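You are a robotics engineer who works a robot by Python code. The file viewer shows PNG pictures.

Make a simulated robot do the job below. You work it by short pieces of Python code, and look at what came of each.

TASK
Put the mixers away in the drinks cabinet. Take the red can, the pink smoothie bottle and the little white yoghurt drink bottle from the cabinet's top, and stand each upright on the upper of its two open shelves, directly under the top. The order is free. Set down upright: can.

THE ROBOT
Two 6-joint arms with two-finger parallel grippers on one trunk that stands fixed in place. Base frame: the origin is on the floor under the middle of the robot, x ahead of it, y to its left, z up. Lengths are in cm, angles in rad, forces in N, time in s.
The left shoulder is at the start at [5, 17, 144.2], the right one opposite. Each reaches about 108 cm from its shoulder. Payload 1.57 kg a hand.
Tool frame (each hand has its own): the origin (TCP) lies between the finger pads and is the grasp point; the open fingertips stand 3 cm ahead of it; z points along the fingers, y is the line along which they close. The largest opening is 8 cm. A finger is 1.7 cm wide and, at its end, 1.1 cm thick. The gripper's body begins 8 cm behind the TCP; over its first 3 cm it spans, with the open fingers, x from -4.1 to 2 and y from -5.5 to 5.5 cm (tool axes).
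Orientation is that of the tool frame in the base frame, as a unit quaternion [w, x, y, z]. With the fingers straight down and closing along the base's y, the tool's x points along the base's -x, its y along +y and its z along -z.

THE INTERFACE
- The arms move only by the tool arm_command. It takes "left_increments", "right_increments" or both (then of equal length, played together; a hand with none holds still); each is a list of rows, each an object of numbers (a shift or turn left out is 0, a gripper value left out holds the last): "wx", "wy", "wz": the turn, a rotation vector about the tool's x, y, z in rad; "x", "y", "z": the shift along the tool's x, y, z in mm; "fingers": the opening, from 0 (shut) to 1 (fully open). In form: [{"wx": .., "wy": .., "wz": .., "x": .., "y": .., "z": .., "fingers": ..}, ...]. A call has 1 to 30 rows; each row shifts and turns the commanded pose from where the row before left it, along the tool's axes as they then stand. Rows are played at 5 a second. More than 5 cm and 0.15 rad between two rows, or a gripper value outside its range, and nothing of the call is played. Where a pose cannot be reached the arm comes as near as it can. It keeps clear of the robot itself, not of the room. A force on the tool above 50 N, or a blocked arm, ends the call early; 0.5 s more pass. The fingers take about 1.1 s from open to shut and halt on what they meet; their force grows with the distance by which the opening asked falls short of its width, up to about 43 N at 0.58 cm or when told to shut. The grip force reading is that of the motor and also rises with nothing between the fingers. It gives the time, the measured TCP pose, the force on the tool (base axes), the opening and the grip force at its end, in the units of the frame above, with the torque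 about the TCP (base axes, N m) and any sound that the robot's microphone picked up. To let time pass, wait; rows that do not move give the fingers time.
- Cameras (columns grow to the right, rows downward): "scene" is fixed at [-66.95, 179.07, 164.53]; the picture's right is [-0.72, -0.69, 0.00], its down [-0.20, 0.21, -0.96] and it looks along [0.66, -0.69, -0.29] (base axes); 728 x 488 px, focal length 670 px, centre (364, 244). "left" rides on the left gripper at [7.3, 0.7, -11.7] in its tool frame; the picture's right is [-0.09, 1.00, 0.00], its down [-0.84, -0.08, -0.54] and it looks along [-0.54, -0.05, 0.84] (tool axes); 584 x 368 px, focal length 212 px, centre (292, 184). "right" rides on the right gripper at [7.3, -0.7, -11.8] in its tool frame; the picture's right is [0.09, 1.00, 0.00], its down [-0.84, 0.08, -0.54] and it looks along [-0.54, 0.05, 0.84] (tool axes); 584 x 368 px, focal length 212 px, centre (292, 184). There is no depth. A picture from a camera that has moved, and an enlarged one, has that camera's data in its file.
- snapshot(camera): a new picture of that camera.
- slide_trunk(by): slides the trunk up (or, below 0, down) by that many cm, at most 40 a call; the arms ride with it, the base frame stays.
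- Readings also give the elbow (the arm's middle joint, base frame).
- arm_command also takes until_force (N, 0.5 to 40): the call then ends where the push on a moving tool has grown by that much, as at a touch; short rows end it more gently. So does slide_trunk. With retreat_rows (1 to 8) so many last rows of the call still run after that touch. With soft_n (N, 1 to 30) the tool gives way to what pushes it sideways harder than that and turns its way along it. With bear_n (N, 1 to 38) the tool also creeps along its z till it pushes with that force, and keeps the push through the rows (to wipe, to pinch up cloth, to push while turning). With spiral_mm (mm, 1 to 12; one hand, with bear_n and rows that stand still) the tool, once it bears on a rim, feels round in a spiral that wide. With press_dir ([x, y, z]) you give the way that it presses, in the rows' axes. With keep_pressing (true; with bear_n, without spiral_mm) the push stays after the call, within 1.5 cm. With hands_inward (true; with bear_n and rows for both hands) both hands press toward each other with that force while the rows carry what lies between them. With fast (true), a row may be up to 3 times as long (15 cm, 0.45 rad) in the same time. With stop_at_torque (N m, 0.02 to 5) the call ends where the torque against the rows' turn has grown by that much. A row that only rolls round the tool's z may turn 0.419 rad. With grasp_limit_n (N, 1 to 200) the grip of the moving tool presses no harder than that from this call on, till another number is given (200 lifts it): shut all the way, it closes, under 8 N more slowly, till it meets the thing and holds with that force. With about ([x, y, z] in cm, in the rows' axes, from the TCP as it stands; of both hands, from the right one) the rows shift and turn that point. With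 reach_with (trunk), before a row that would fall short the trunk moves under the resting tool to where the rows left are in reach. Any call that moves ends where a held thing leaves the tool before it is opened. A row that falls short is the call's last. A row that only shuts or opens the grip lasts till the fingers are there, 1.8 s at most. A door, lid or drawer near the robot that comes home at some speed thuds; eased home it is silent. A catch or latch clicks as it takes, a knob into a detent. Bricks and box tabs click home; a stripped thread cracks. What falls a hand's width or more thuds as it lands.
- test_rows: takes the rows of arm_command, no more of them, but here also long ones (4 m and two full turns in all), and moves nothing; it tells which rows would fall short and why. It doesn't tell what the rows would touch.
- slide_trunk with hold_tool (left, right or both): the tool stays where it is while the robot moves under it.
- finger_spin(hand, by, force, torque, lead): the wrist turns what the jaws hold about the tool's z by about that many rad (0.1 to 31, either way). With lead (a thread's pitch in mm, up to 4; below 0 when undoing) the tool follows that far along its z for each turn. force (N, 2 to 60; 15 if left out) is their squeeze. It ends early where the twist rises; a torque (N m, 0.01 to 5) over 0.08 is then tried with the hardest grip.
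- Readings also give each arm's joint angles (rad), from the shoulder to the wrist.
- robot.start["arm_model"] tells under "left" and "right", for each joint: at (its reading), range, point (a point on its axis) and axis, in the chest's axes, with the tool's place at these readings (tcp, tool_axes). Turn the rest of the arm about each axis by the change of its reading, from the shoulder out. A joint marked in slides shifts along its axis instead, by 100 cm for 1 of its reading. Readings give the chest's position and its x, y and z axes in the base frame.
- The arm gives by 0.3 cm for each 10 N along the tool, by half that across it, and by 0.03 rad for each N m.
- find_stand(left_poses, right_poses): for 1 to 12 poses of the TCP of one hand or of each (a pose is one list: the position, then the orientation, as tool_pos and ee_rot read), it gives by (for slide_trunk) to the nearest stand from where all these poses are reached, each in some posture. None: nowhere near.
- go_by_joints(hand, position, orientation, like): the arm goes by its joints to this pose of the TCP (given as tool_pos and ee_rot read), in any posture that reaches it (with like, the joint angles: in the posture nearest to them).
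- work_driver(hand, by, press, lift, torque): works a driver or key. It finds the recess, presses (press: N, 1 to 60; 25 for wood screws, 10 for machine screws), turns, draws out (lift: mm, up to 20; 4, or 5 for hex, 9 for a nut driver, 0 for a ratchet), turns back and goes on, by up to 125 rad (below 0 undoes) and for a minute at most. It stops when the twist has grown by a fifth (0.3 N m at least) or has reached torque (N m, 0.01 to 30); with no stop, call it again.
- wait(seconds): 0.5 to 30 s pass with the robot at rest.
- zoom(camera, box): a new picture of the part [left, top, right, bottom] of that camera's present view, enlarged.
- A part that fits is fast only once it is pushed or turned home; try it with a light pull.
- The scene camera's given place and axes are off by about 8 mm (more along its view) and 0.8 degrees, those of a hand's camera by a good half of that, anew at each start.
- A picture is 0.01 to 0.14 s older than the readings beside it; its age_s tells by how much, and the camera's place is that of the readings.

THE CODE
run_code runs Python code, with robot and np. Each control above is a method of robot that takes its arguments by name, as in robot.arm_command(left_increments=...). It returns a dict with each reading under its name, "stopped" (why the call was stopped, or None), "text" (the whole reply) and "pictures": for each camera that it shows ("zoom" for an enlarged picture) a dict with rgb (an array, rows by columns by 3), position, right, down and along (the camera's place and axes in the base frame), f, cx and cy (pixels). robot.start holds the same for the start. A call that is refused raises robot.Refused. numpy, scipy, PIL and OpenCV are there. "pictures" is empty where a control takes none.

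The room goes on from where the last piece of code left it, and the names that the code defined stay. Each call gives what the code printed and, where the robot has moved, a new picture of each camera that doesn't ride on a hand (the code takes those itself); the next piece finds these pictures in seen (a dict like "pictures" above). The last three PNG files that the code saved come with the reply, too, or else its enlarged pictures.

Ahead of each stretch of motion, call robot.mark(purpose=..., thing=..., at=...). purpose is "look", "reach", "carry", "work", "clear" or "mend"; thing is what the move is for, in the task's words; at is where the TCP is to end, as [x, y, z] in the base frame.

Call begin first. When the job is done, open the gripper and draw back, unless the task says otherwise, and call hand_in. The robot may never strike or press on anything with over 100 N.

Request:
begin()

```text
The code runs in /workdir/runs/start0.
time_s: 0.0
left_tool_pos: [79.42, 16.95, 122.05]
left_ee_rot: [-0.001, 0.0, 1.0, 0.0]
left_ft_force: [-0.1, -0.1, -0.4]
left_ft_torque: [-0.02, 0.03, -0.04]
left_gripper_width: 8.02
left_gripper_force: 0.0
left_joint angles: [0.0, 0.0, 0.155, 0.187, 0.0, -1.571, 0.0]
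left_elbow: [69.23, 17.03, 144.22]
right_tool_pos: [74.05, -3.97, 121.9]
right_ee_rot: [0.0, 0.0, 1.0, 0.0]
right_ft_force: [-0.7, 0.2, -0.9]
right_ft_torque: [-0.01, -0.01, 0.0]
right_gripper_width: 8.0
right_gripper_force: 0.1
right_joint angles: [-0.188, 0.0, 0.138, 0.164, 0.0, -1.571, 0.188]
right_elbow: [64.12, -5.8, 144.19]
trunk travel left (down, up): [-94.7, 2.3]
chest position: [0.19, -0.03, 144.09]
chest axes: [[1.0, 0.0, -0.0009], [0.0, 1.0, -0.0002], [0.0009, 0.0002, 1.0]]
at 0 s; pictures: scene
```

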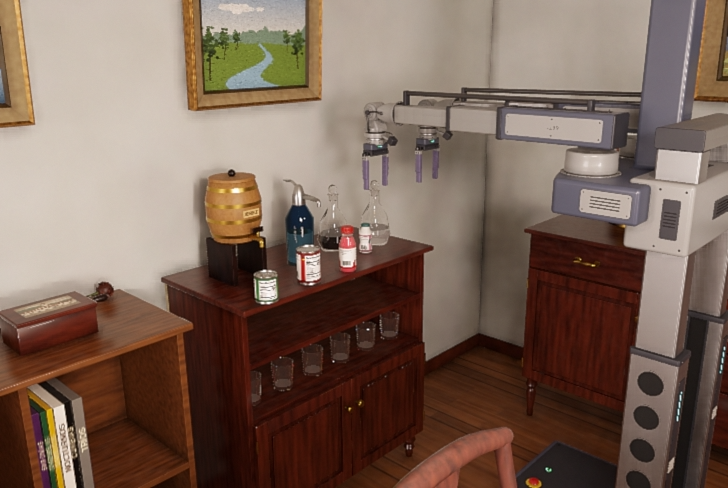

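```python
import json
from PIL import Image
print({k:v for k,v in robot.start.items() if k not in ('pictures','text')})
def save(p,name,scale=1):
    im=Image.fromarray(np.asarray(p['rgb']).astype(np.uint8))
    if scale!=1: im=im.resize((int(im.width*scale),int(im.height*scale)),Image.LANCZOS)
    im.save(name)
S0=robot.start['pictures']['scene']
print({k:v for k,v in S0.items() if k!='rgb'})
r=robot.snapshot(camera='left'); L0=r['pictures']['left']
r=robot.snapshot(camera='right'); R0=r['pictures']['right']
print({k:v for k,v in L0.items() if k!='rgb'})
print({k:v for k,v in R0.items() if k!='rgb'})
z=robot.zoom(camera='scene',box=[230,190,430,324]); Z0=z['pictures']['zoom']
print({k:v for k,v in Z0.items() if k!='rgb'})
save(L0,'L0.png',2);save(R0,'R0.png',2);save(Z0,'Z0.png')
```

```text
{'stopped': None, 'time_s': 0.0, 'left_tool_pos': [79.42, 16.95, 122.05], 'left_ee_rot': [-0.001, 0.0, 1.0, 0.0], 'left_ft_force': [-0.1, -0.1, -0.4], 'left_ft_torque': [-0.02, 0.03, -0.04], 'left_gripper_width': 8.02, 'left_gripper_force': 0.0, 'left_joint angles': [0.0, 0.0, 0.155, 0.187, 0.0, -1.571, 0.0], 'left_elbow': [69.23, 17.03, 144.22], 'right_tool_pos': [74.05, -3.97, 121.9], 'right_ee_rot': [0.0, 0.0, 1.0, 0.0], 'right_ft_force': [-0.7, 0.2, -0.9], 'right_ft_torque': [-0.01, -0.01, 0.0], 'right_gripper_width': 8.0, 'right_gripper_force': 0.1, 'right_joint angles': [-0.188, 0.0, 0.138, 0.164, 0.0, -1.571, 0.188], 'right_elbow': [64.12, -5.8, 144.19], 'trunk travel left (down, up)': [-94.7, 2.3], 'chest position': [0.19, -0.03, 144.09], 'chest axes': [[1.0, 0.0, -0.0009], [0.0, 1.0, -0.0002], [0.0009, 0.0002, 1.0]], 'arm_model': {'left': {'at': [0.0, 0.0, 0.15533, 0.1871, 0.0, -1.5708, 0.0], 'range': [[-1.8675, 1.8675], [0.0, 0.0], [0.0, 0.24435], [0.0, 0.24435], [-2.86234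, 2.86234], [-2.00713, 2.00713], [-3.00197, 3.00197]], 'point': [[4.89, 16.98, -10.92], [4.88, 16.97, 0.08], [48.42, 16.97, 0.11], [69.13, 16.97, 0.13], [69.13, 16.97, 0.13], [79.13, 16.97, 0.14], [79.14, 16.97, -6.36]], 'axis': [[-0.0009, -0.0002, 1.0], [0.0, 0.0, 0.0], [1.0, 0.0, 0.0009], [1.0, 0.0, 0.0009], [-1.0, 0.0, -0.0009], [0.0, -1.0, -0.0002], [-0.0008, -0.0002, 1.0]], 'slides': [False, False, True, True, False, False, False], 'tcp': [79.15, 16.98, -21.86], 'tool_axes': [[-1.0, 0.0, -0.0008], [0.0, 1.0, 0.0002], [0.0008, 0.0002, -1.0]]}, 'right': {'at': [-0.18762, 0.0, 0.13701, 0.16406, 0.0, -1.5708, 0.18762], 'range': [[-1.8675, 1.8675], [0.0, 0.0], [0.0, 0.24435], [0.0, 0.24435], [-2.86234, 2.86234], [-2.00713, 2.00713], [-3.00197, 3.00197]], 'point': [[4.89, -17.02, -10.93], [4.88, -17.03, 0.07], [45.85, -9.25, 0.11], [63.94, -5.81, 0.12], [63.94, -5.81, 0.12], [73.77, -3.95, 0.13], [73.77, -3.94, -6.37]], 'axis': [[0.0009, 0.0002, -1.0], [0.0, 0.0, 0.0], [0.9825, 0.1866, 0.0009], [0.9825, 0.1866, 0.0009], [0.9825, 0.1866, 0.0009], [0.1866, -0.9824, 0.0], [0.0009, 0.0002, -1.0]], 'slides': [False, False, True, True, False, False, False], 'tcp': [73.78, -3.94, -21.87], 'tool_axes': [[-1.0, 0.0, -0.0009], [0.0, 1.0, 0.0002], [0.0009, 0.0002, -1.0]]}}}
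{'position': array([-66.95, 179.07, 164.53]), 'right': array([-0.7236, -0.6902,  0.    ]), 'down': array([-0.1999,  0.2096, -0.9571]), 'along': array([ 0.6606, -0.6926, -0.2897]), 'f': 670.4, 'cx': 364.0, 'cy': 244.0, 'age_s': 0.088}
{'position': array([ 72.04,  17.63, 133.82]), 'right': array([ 9.120e-02,  9.958e-01, -8.000e-04]), 'down': array([ 0.8366, -0.0761,  0.5425]), 'along': array([ 0.5401, -0.0501, -0.8401]), 'f': 212.3, 'cx': 292.0, 'cy': 184.0, 'age_s': 0.1}
{'position': array([ 66.75,  -4.59, 133.94]), 'right': array([-0.092 ,  0.9958, -0.0012]), 'down': array([0.8384, 0.0781, 0.5396]), 'along': array([ 0.5374,  0.0486, -0.8419]), 'f': 212.3, 'cx': 292.0, 'cy': 184.0, 'age_s': 0.099}
{'position': array([-66.95, 179.07, 164.53]), 'right': array([-0.7236, -0.6902,  0.    ]), 'down': array([-0.1999,  0.2096, -0.9571]), 'along': array([ 0.6606, -0.6926, -0.2897]), 'f': 2440.2, 'cx': 487.8, 'cy': 196.7, 'age_s': 0.088}
at 0 s; pictures: L0.png, R0.png, Z0.png
```

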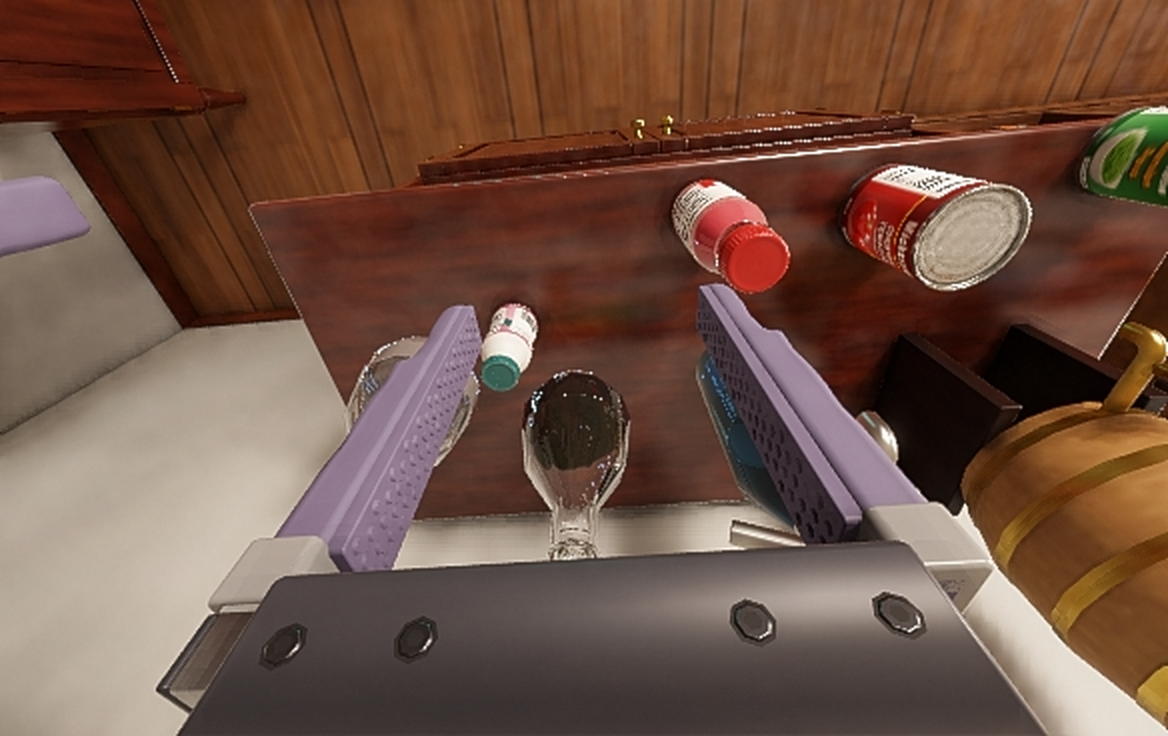

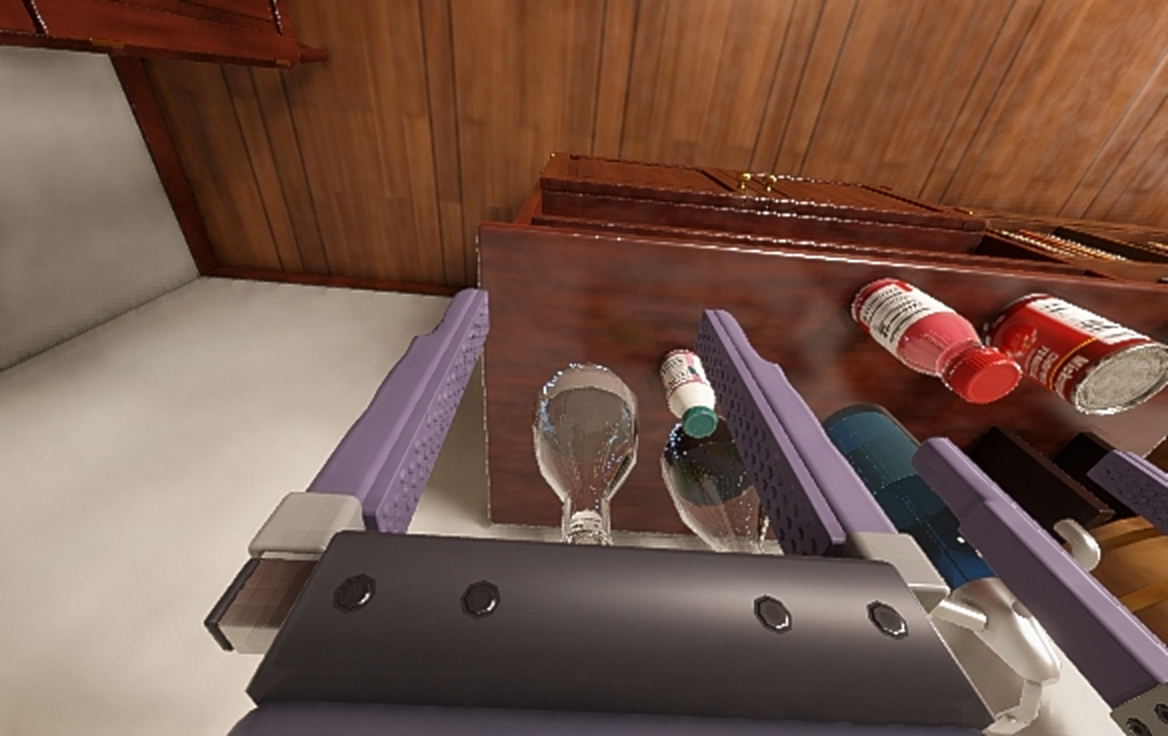

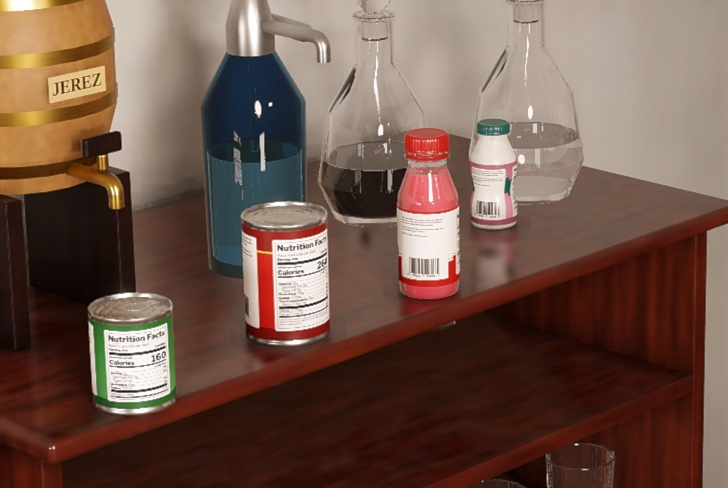

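```python
z=robot.zoom(camera='scene',box=[150,230,330,410]); Z1=z['pictures']['zoom']
z=robot.zoom(camera='scene',box=[320,220,450,360]); Z2=z['pictures']['zoom']
z=robot.zoom(camera='scene',box=[200,220,460,480]); Z3=z['pictures']['zoom']
def gam(p,name,g=0.6,scale=1):
    a=(np.asarray(p['rgb'])/255.)**g*255
    im=Image.fromarray(a.astype(np.uint8))
    if scale!=1: im=im.resize((int(im.width*scale),int(im.height*scale)),Image.LANCZOS)
    im.save(name)
for n,p in (('Z1',Z1),('Z2',Z2),('Z3',Z3)):
    print(n,p['rgb'].shape,{k:v for k,v in p.items() if k in('f','cx','cy')}); gam(p,n+'.png',0.6,2 if p['rgb'].shape[0]<600 else 1)
```

```text
Z1 (488, 728, 3) {'f': 1817.5, 'cx': 700.2, 'cy': 38.0}
Z2 (488, 728, 3) {'f': 2336.8, 'cx': 290.8, 'cy': 83.7}
Z3 (488, 728, 3) {'f': 1258.3, 'cx': 427.8, 'cy': 45.0}
at 0 s; pictures: Z1.png, Z2.png, Z3.png
```

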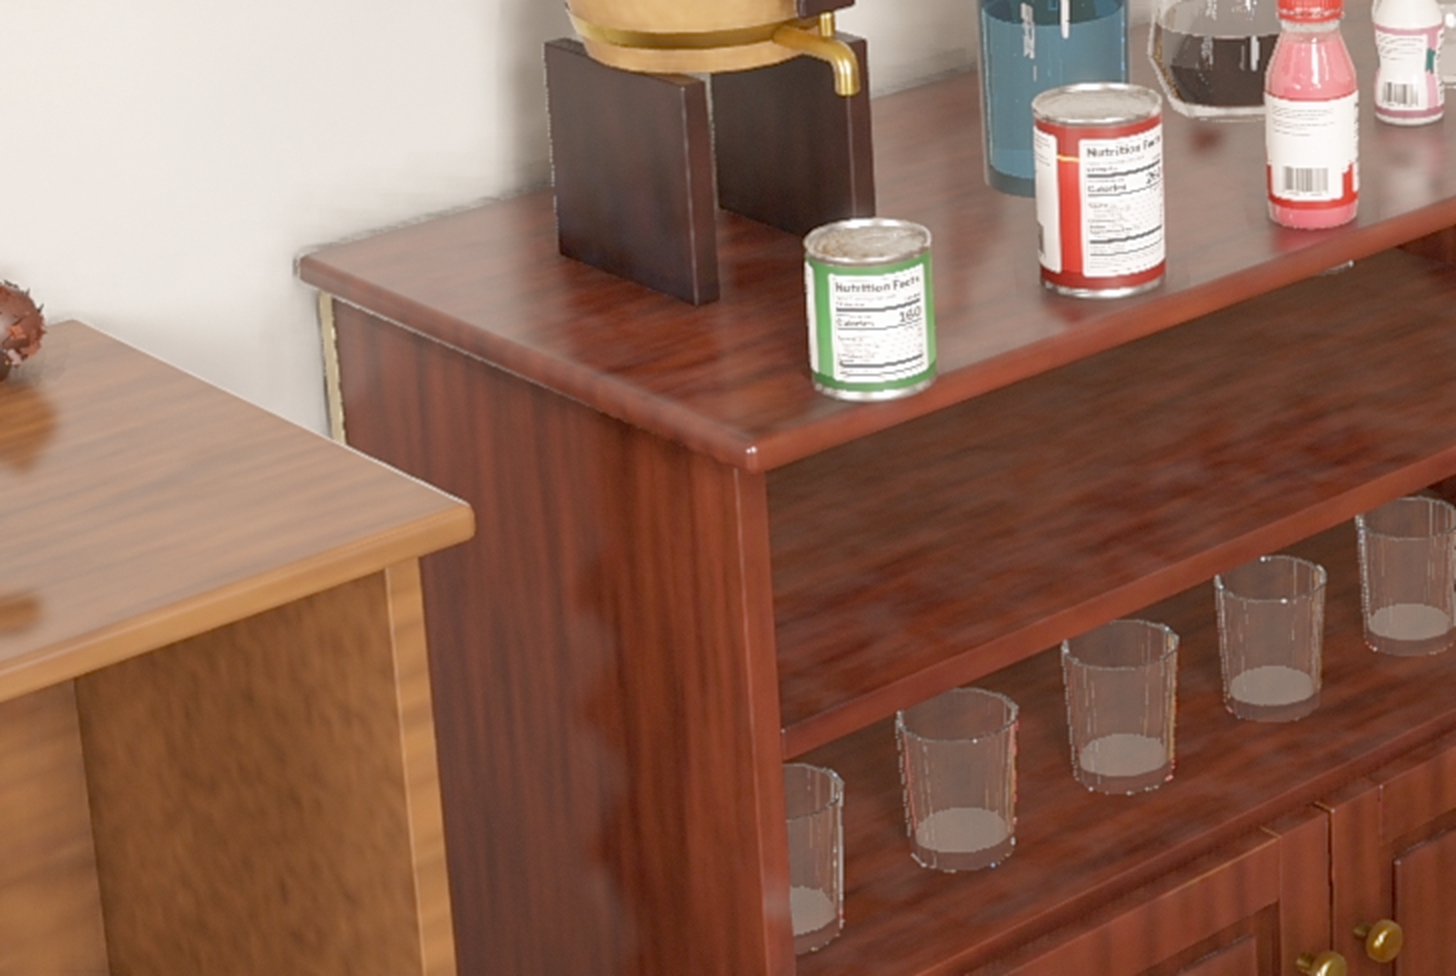

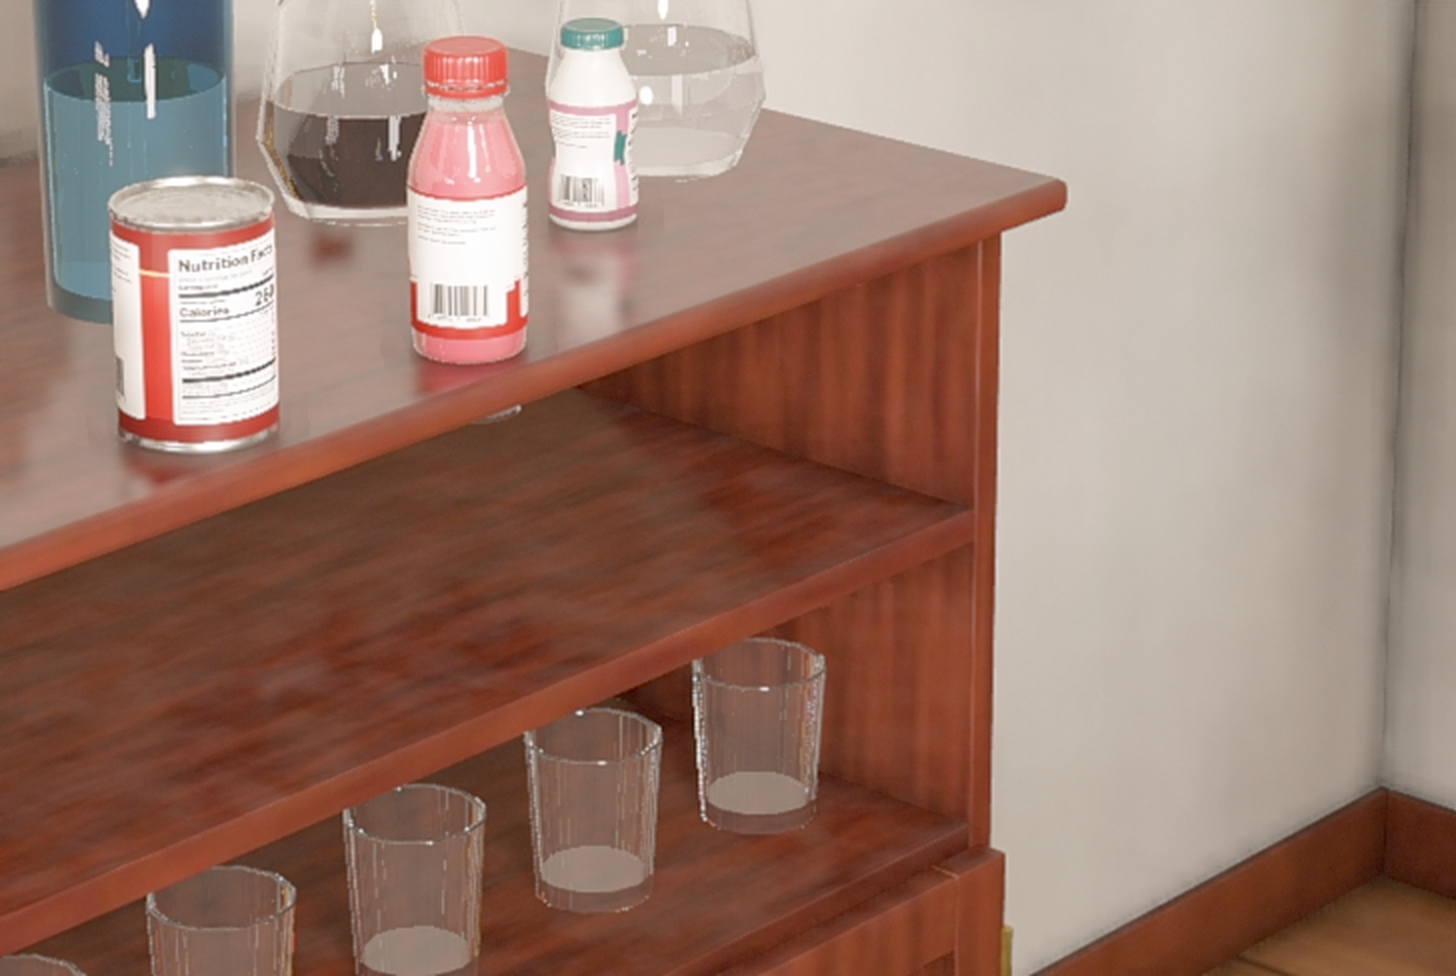

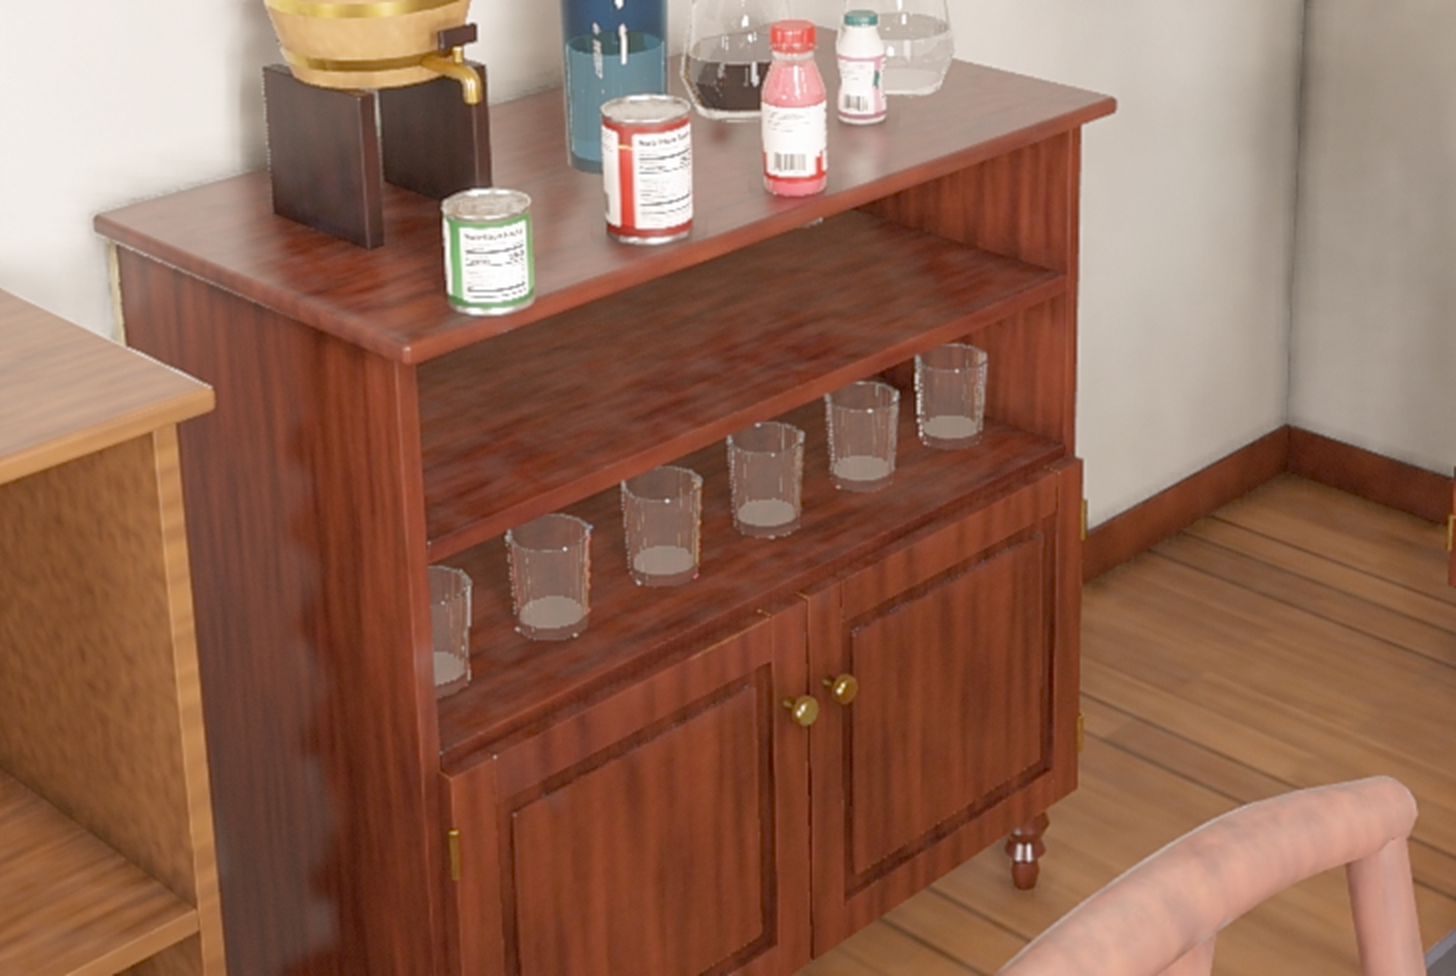

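```python
z=robot.zoom(camera='left',box=[320,60,540,170]); ZL1=z['pictures']['zoom']
z=robot.zoom(camera='right',box=[410,120,584,230]); ZR1=z['pictures']['zoom']
z=robot.zoom(camera='left',box=[110,80,310,206]); ZL2=z['pictures']['zoom']
z=robot.zoom(camera='right',box=[220,100,420,226]); ZR2=z['pictures']['zoom']
for n,p in (('ZL1',ZL1),('ZR1',ZR1),('ZL2',ZL2),('ZR2',ZR2)):
    print(n,p['rgb'].shape,{k:v for k,v in p.items() if k in('f','cx','cy')})
gam(ZL1,'ZL1.png',0.8,2);gam(ZR1,'ZR1.png',0.8,2)
gam(ZL2,'/tmp/ZL2.png',0.8,2);gam(ZR2,'/tmp/ZR2.png',0.8,2)
a=Image.open('/tmp/ZL2.png');b=Image.open('/tmp/ZR2.png')
c=Image.new('RGB',(a.width,a.height*2));c.paste(a,(0,0));c.paste(b,(0,a.height));c.save('LR2.png')
```

```text
ZL1 (368, 584, 3) {'f': 563.5, 'cx': -74.3, 'cy': 367.2}
ZR1 (368, 584, 3) {'f': 710.2, 'cx': -392.9, 'cy': 214.1}
ZL2 (368, 584, 3) {'f': 619.9, 'cx': 531.4, 'cy': 303.7}
ZR2 (368, 584, 3) {'f': 619.9, 'cx': 210.2, 'cy': 245.3}
at 0 s; pictures: ZL2.png, ZR2.png, LR2.png
```

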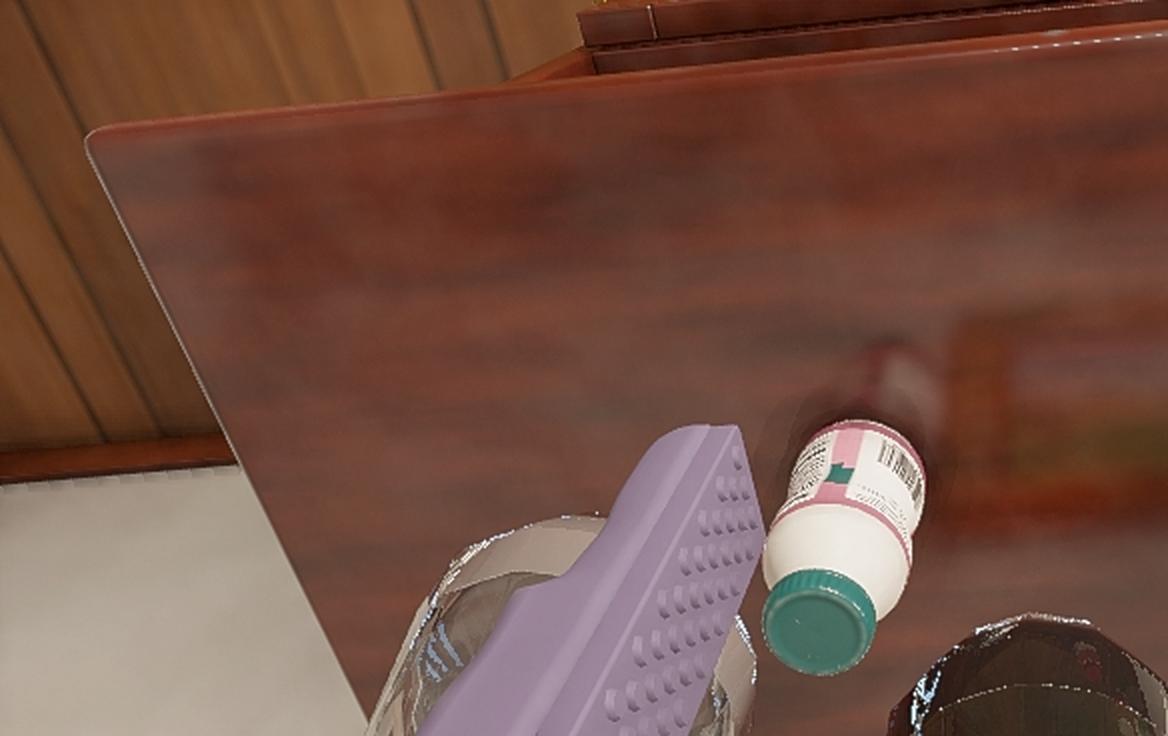

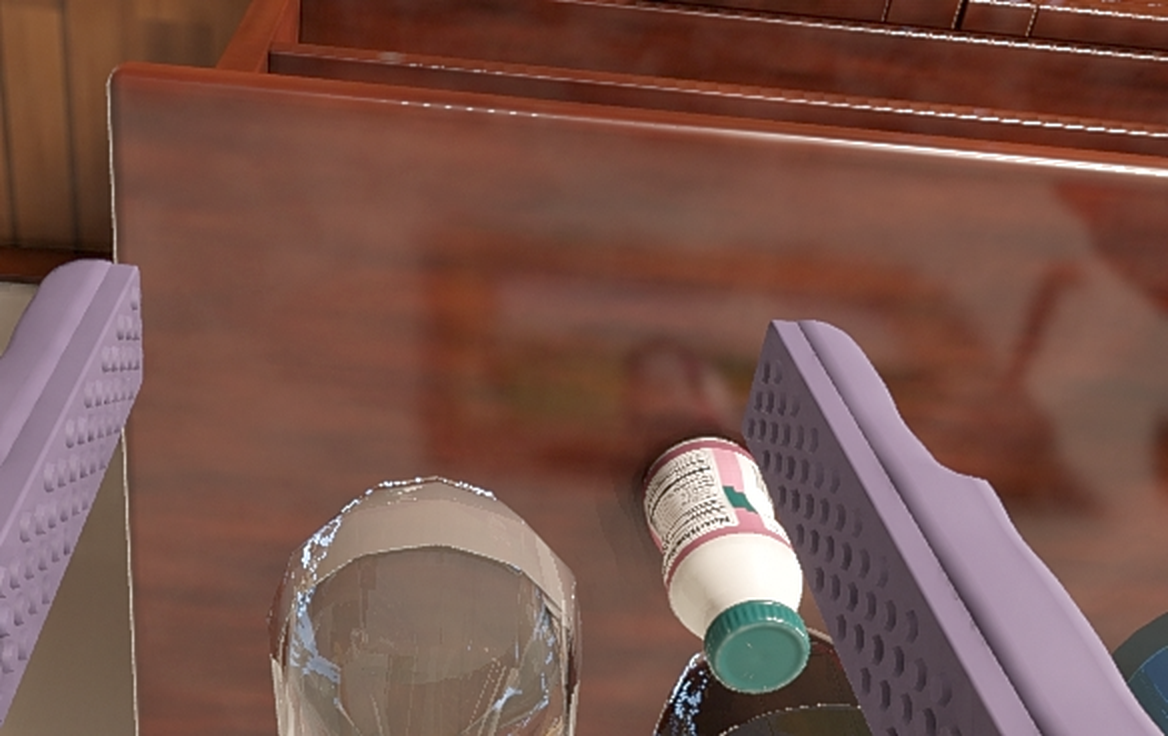

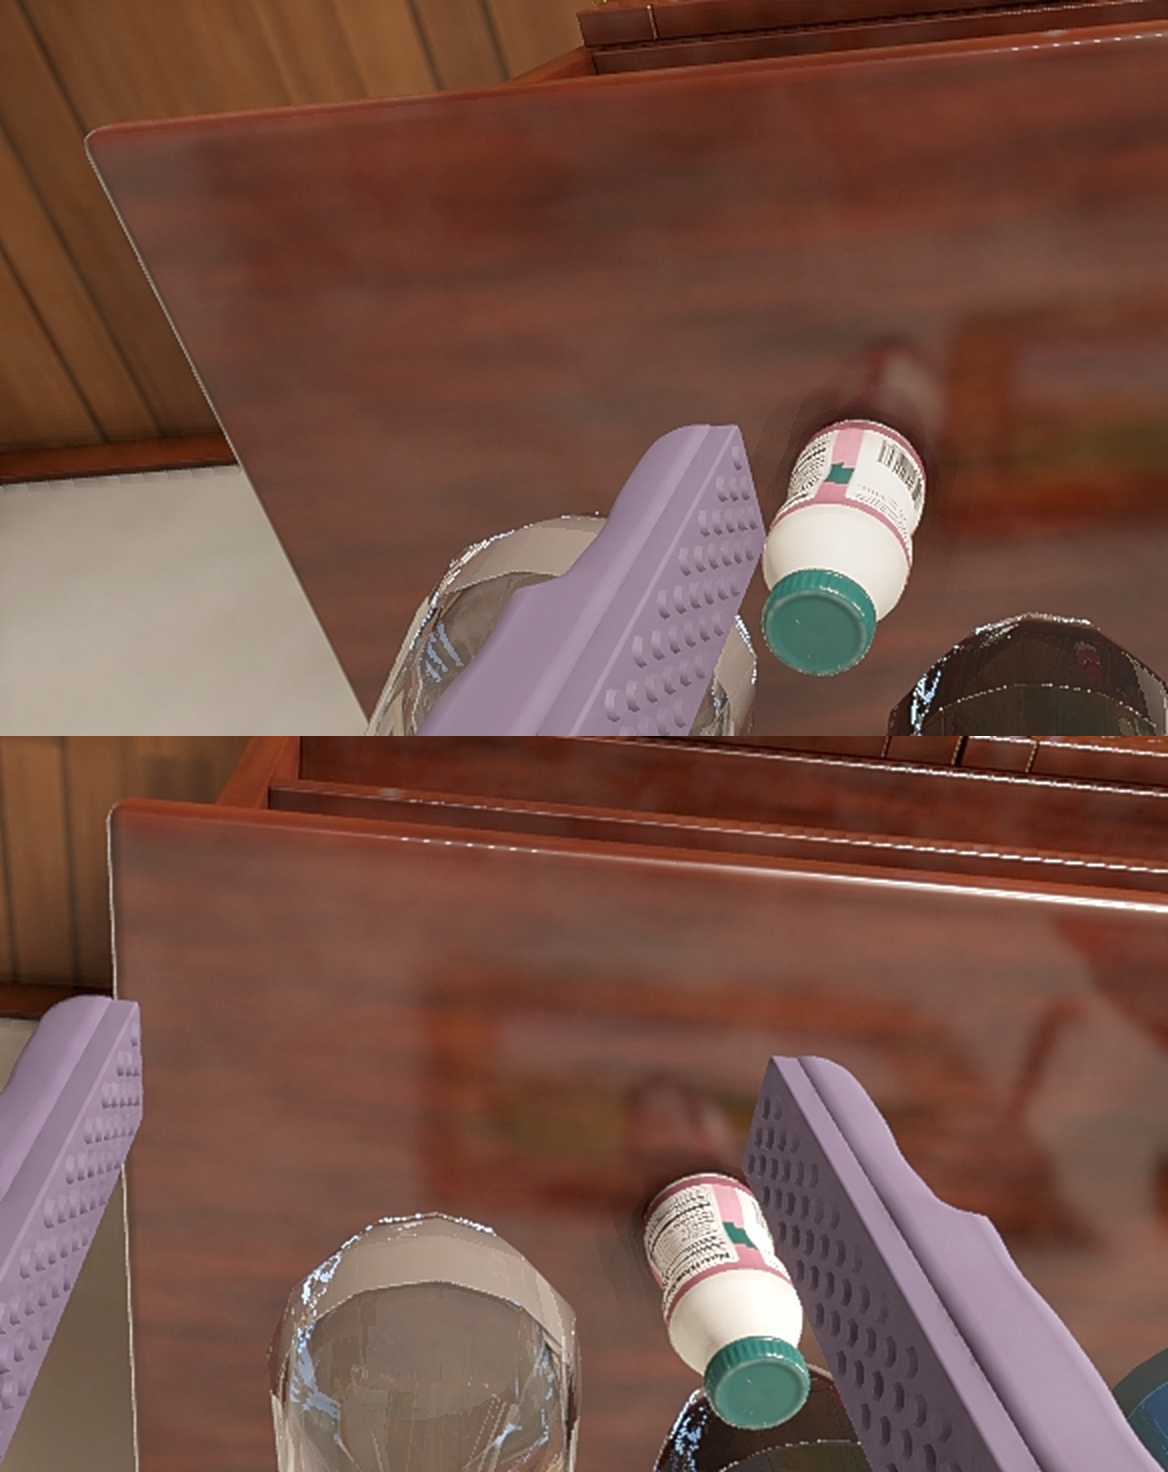

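View /workdir/runs/start0/ZL1.png

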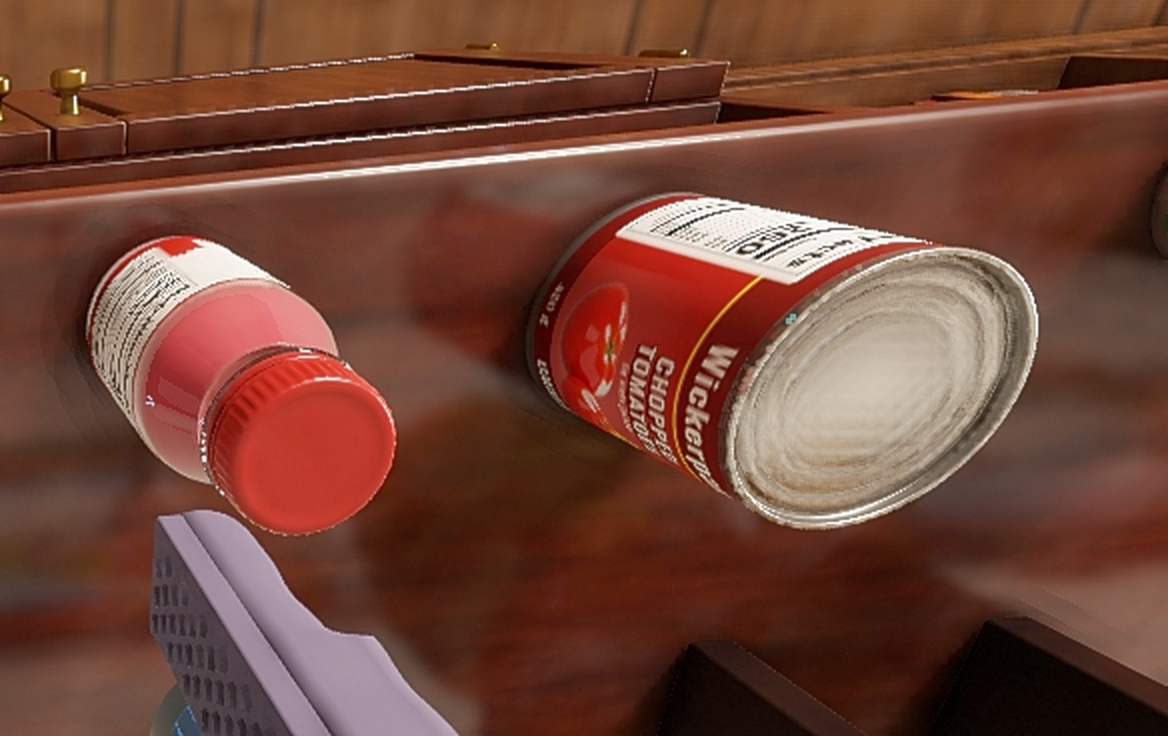

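View /workdir/runs/start0/ZR1.png

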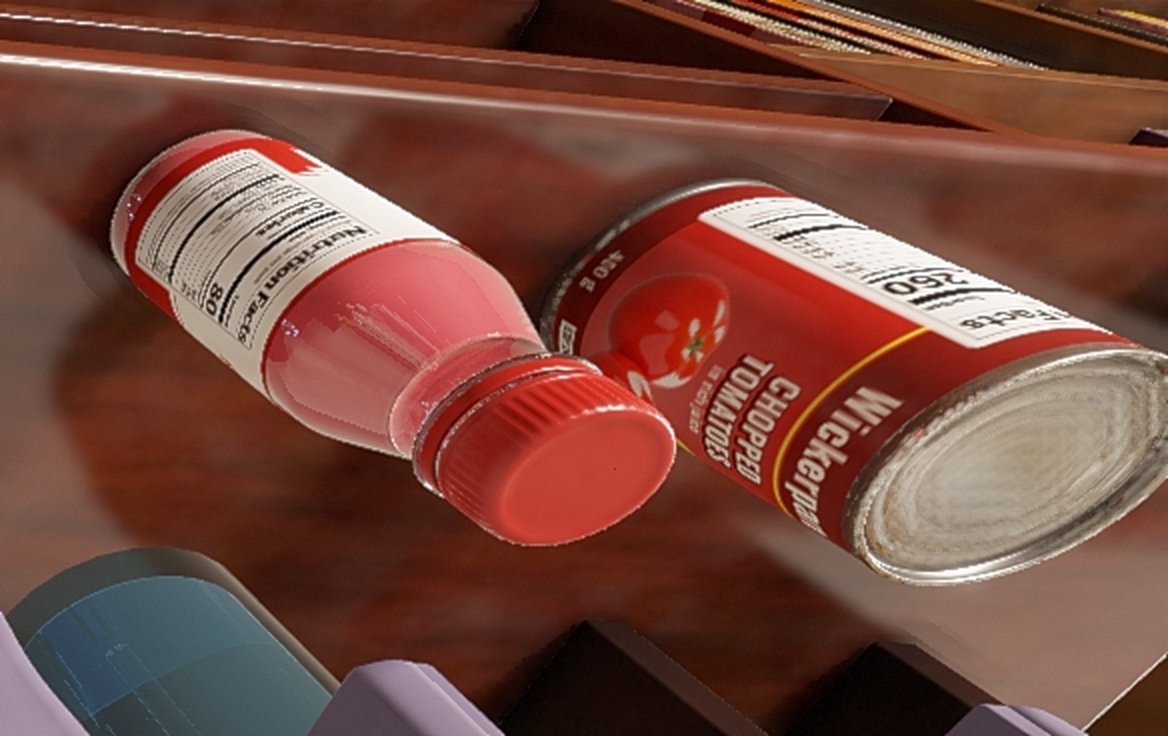

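```python
from scipy.spatial.transform import Rotation as Rot
from scipy.optimize import least_squares
np.set_printoptions(precision=2,suppress=True,linewidth=150)
def ray(p,u,v,s=1):
    u=u/s;v=v/s
    d=np.array(p['along'])+np.array(p['right'])*(u-p['cx'])/p['f']+np.array(p['down'])*(v-p['cy'])/p['f']
    return np.array(p['position'],float),d/np.linalg.norm(d)
def proj(p,X,s=1):
    d=np.asarray(X,float)-p['position']
    z=d@p['along']
    return np.stack([(p['cx']+p['f']*(d@p['right'])/z)*s,(p['cy']+p['f']*(d@p['down'])/z)*s],-1)
def tri(rs):
    A=np.zeros((3,3));b=np.zeros(3)
    for o,d in rs:
        M=np.eye(3)-np.outer(d,d);A+=M;b+=M@o
    X=np.linalg.solve(A,b)
    return X,[round(float(np.linalg.norm(np.cross(X-o,d))),2) for o,d in rs]
def hit(r,ax,val):
    o,d=r;return o+d*(val-o[ax])/d[ax]
obs={
'pink':[('L',ZL1,312,460),('R',ZR1,588,477),('S',Z2,466,48)],
'can':[('L',ZL1,882,388),('R',ZR1,1020,467),('S',Z2,191,201)],
'yog':[('L',ZL2,817,631),('R',ZR2,759,657),('S',Z2,592,27)],
'cornerR':[('L',ZL2,92,137),('R',ZR2,115,72),('S',Z2,1062,184)],
'knobR':[('L',L0,639,125),('R',R0,746,178),('S',Z3,845,689)],
'knobL':[('L',L0,668,121),('R',R0,770,180),('S',Z3,805,711)],
'shelfR':[('R',ZR2,270,50),('S',Z2,970,512)],
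'standA':[('L',ZL1,697,643),('R',ZR1,588,620)],
'standB':[('L',ZL1,990,622),('R',ZR1,880,642)],
'floorcorner':[('L',L0,186,327),('R',R0,203,277),('S',Z3,1288,426)],
}
for k,o in obs.items():
    rs=[ray(p,u,v,2) for c,p,u,v in o]
    print(k,*tri(rs),'| LR',*(tri(rs[:2])))
```

```text
pink [ 82.94  29.06 106.14] [0.71, 0.42, 0.52] | LR [ 82.02  27.73 107.68] [0.06, 0.06]
can [ 83.85  45.95 102.06] [0.39, 0.1, 0.37] | LR [ 83.33  44.78 102.87] [0.04, 0.04]
yog [ 93.37   8.96 101.44] [1.1, 0.49, 0.86] | LR [ 91.64   8.54 103.42] [0.09, 0.09]
cornerR [ 78.81 -13.59  91.41] [1.24, 0.61, 1.75] | LR [ 77.86 -13.5   93.16] [0.07, 0.07]
knobR [77.8  28.08 42.71] [0.76, 0.56, 0.46] | LR [77.26 26.93 46.97] [0.31, 0.31]
knobL [77.75 33.29 42.51] [0.56, 0.4, 0.57] | LR [77.31 32.35 45.12] [0.22, 0.22]
shelfR [ 82.61 -10.04  71.91] [0.98, 0.98] | LR [ 82.61 -10.04  71.91] [0.98, 0.98]
standA [97.14 50.46 92.5 ] [0.14, 0.14] | LR [97.14 50.46 92.5 ] [0.14, 0.14]
standB [96.94 61.7  92.85] [0.2, 0.2] | LR [96.94 61.7  92.85] [0.2, 0.2]
floorcorner [ 125.73 -119.59    6.57] [1.59, 0.34, 1.58] | LR [ 120.76 -110.     17.08] [0.21, 0.21]
at 0 s; pictures: none, as the robot has not moved
```

```python
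z=robot.zoom(camera='scene',box=[340,115,462,197]); Z4=z['pictures']['zoom']
from PIL import ImageDraw
def overlay(p,pts,name,s=2,g=0.8,lines=()):
    a=(np.asarray(p['rgb'])/255.)**g*255
    im=Image.fromarray(a.astype(np.uint8)); im=im.resize((im.width*s,im.height*s),Image.LANCZOS)
    d=ImageDraw.Draw(im)
    for X in pts:
        u,v=proj(p,X,s); d.ellipse([u-3,v-3,u+3,v+3],outline=(0,255,0))
    for ln in lines:
        uv=proj(p,np.array(ln),s); d.line([tuple(x) for x in uv],fill=(0,255,255),width=1)
    im.save(name)
pts=[]
for c in ([79.42,16.95,122.05],[74.05,-3.97,121.9]):
    for sy in (-1,1):
        for dx in (-.85,.85):
            for dy in (4,5.1):
                pts.append(np.array(c)+[dx,sy*dy,-3])
overlay(Z4,pts,'Z4.png')
overlay(L0,pts,'L0o.png')
overlay(R0,pts,'R0o.png')
```

```text
at 0 s; pictures: Z4.png, L0o.png, R0o.png
```

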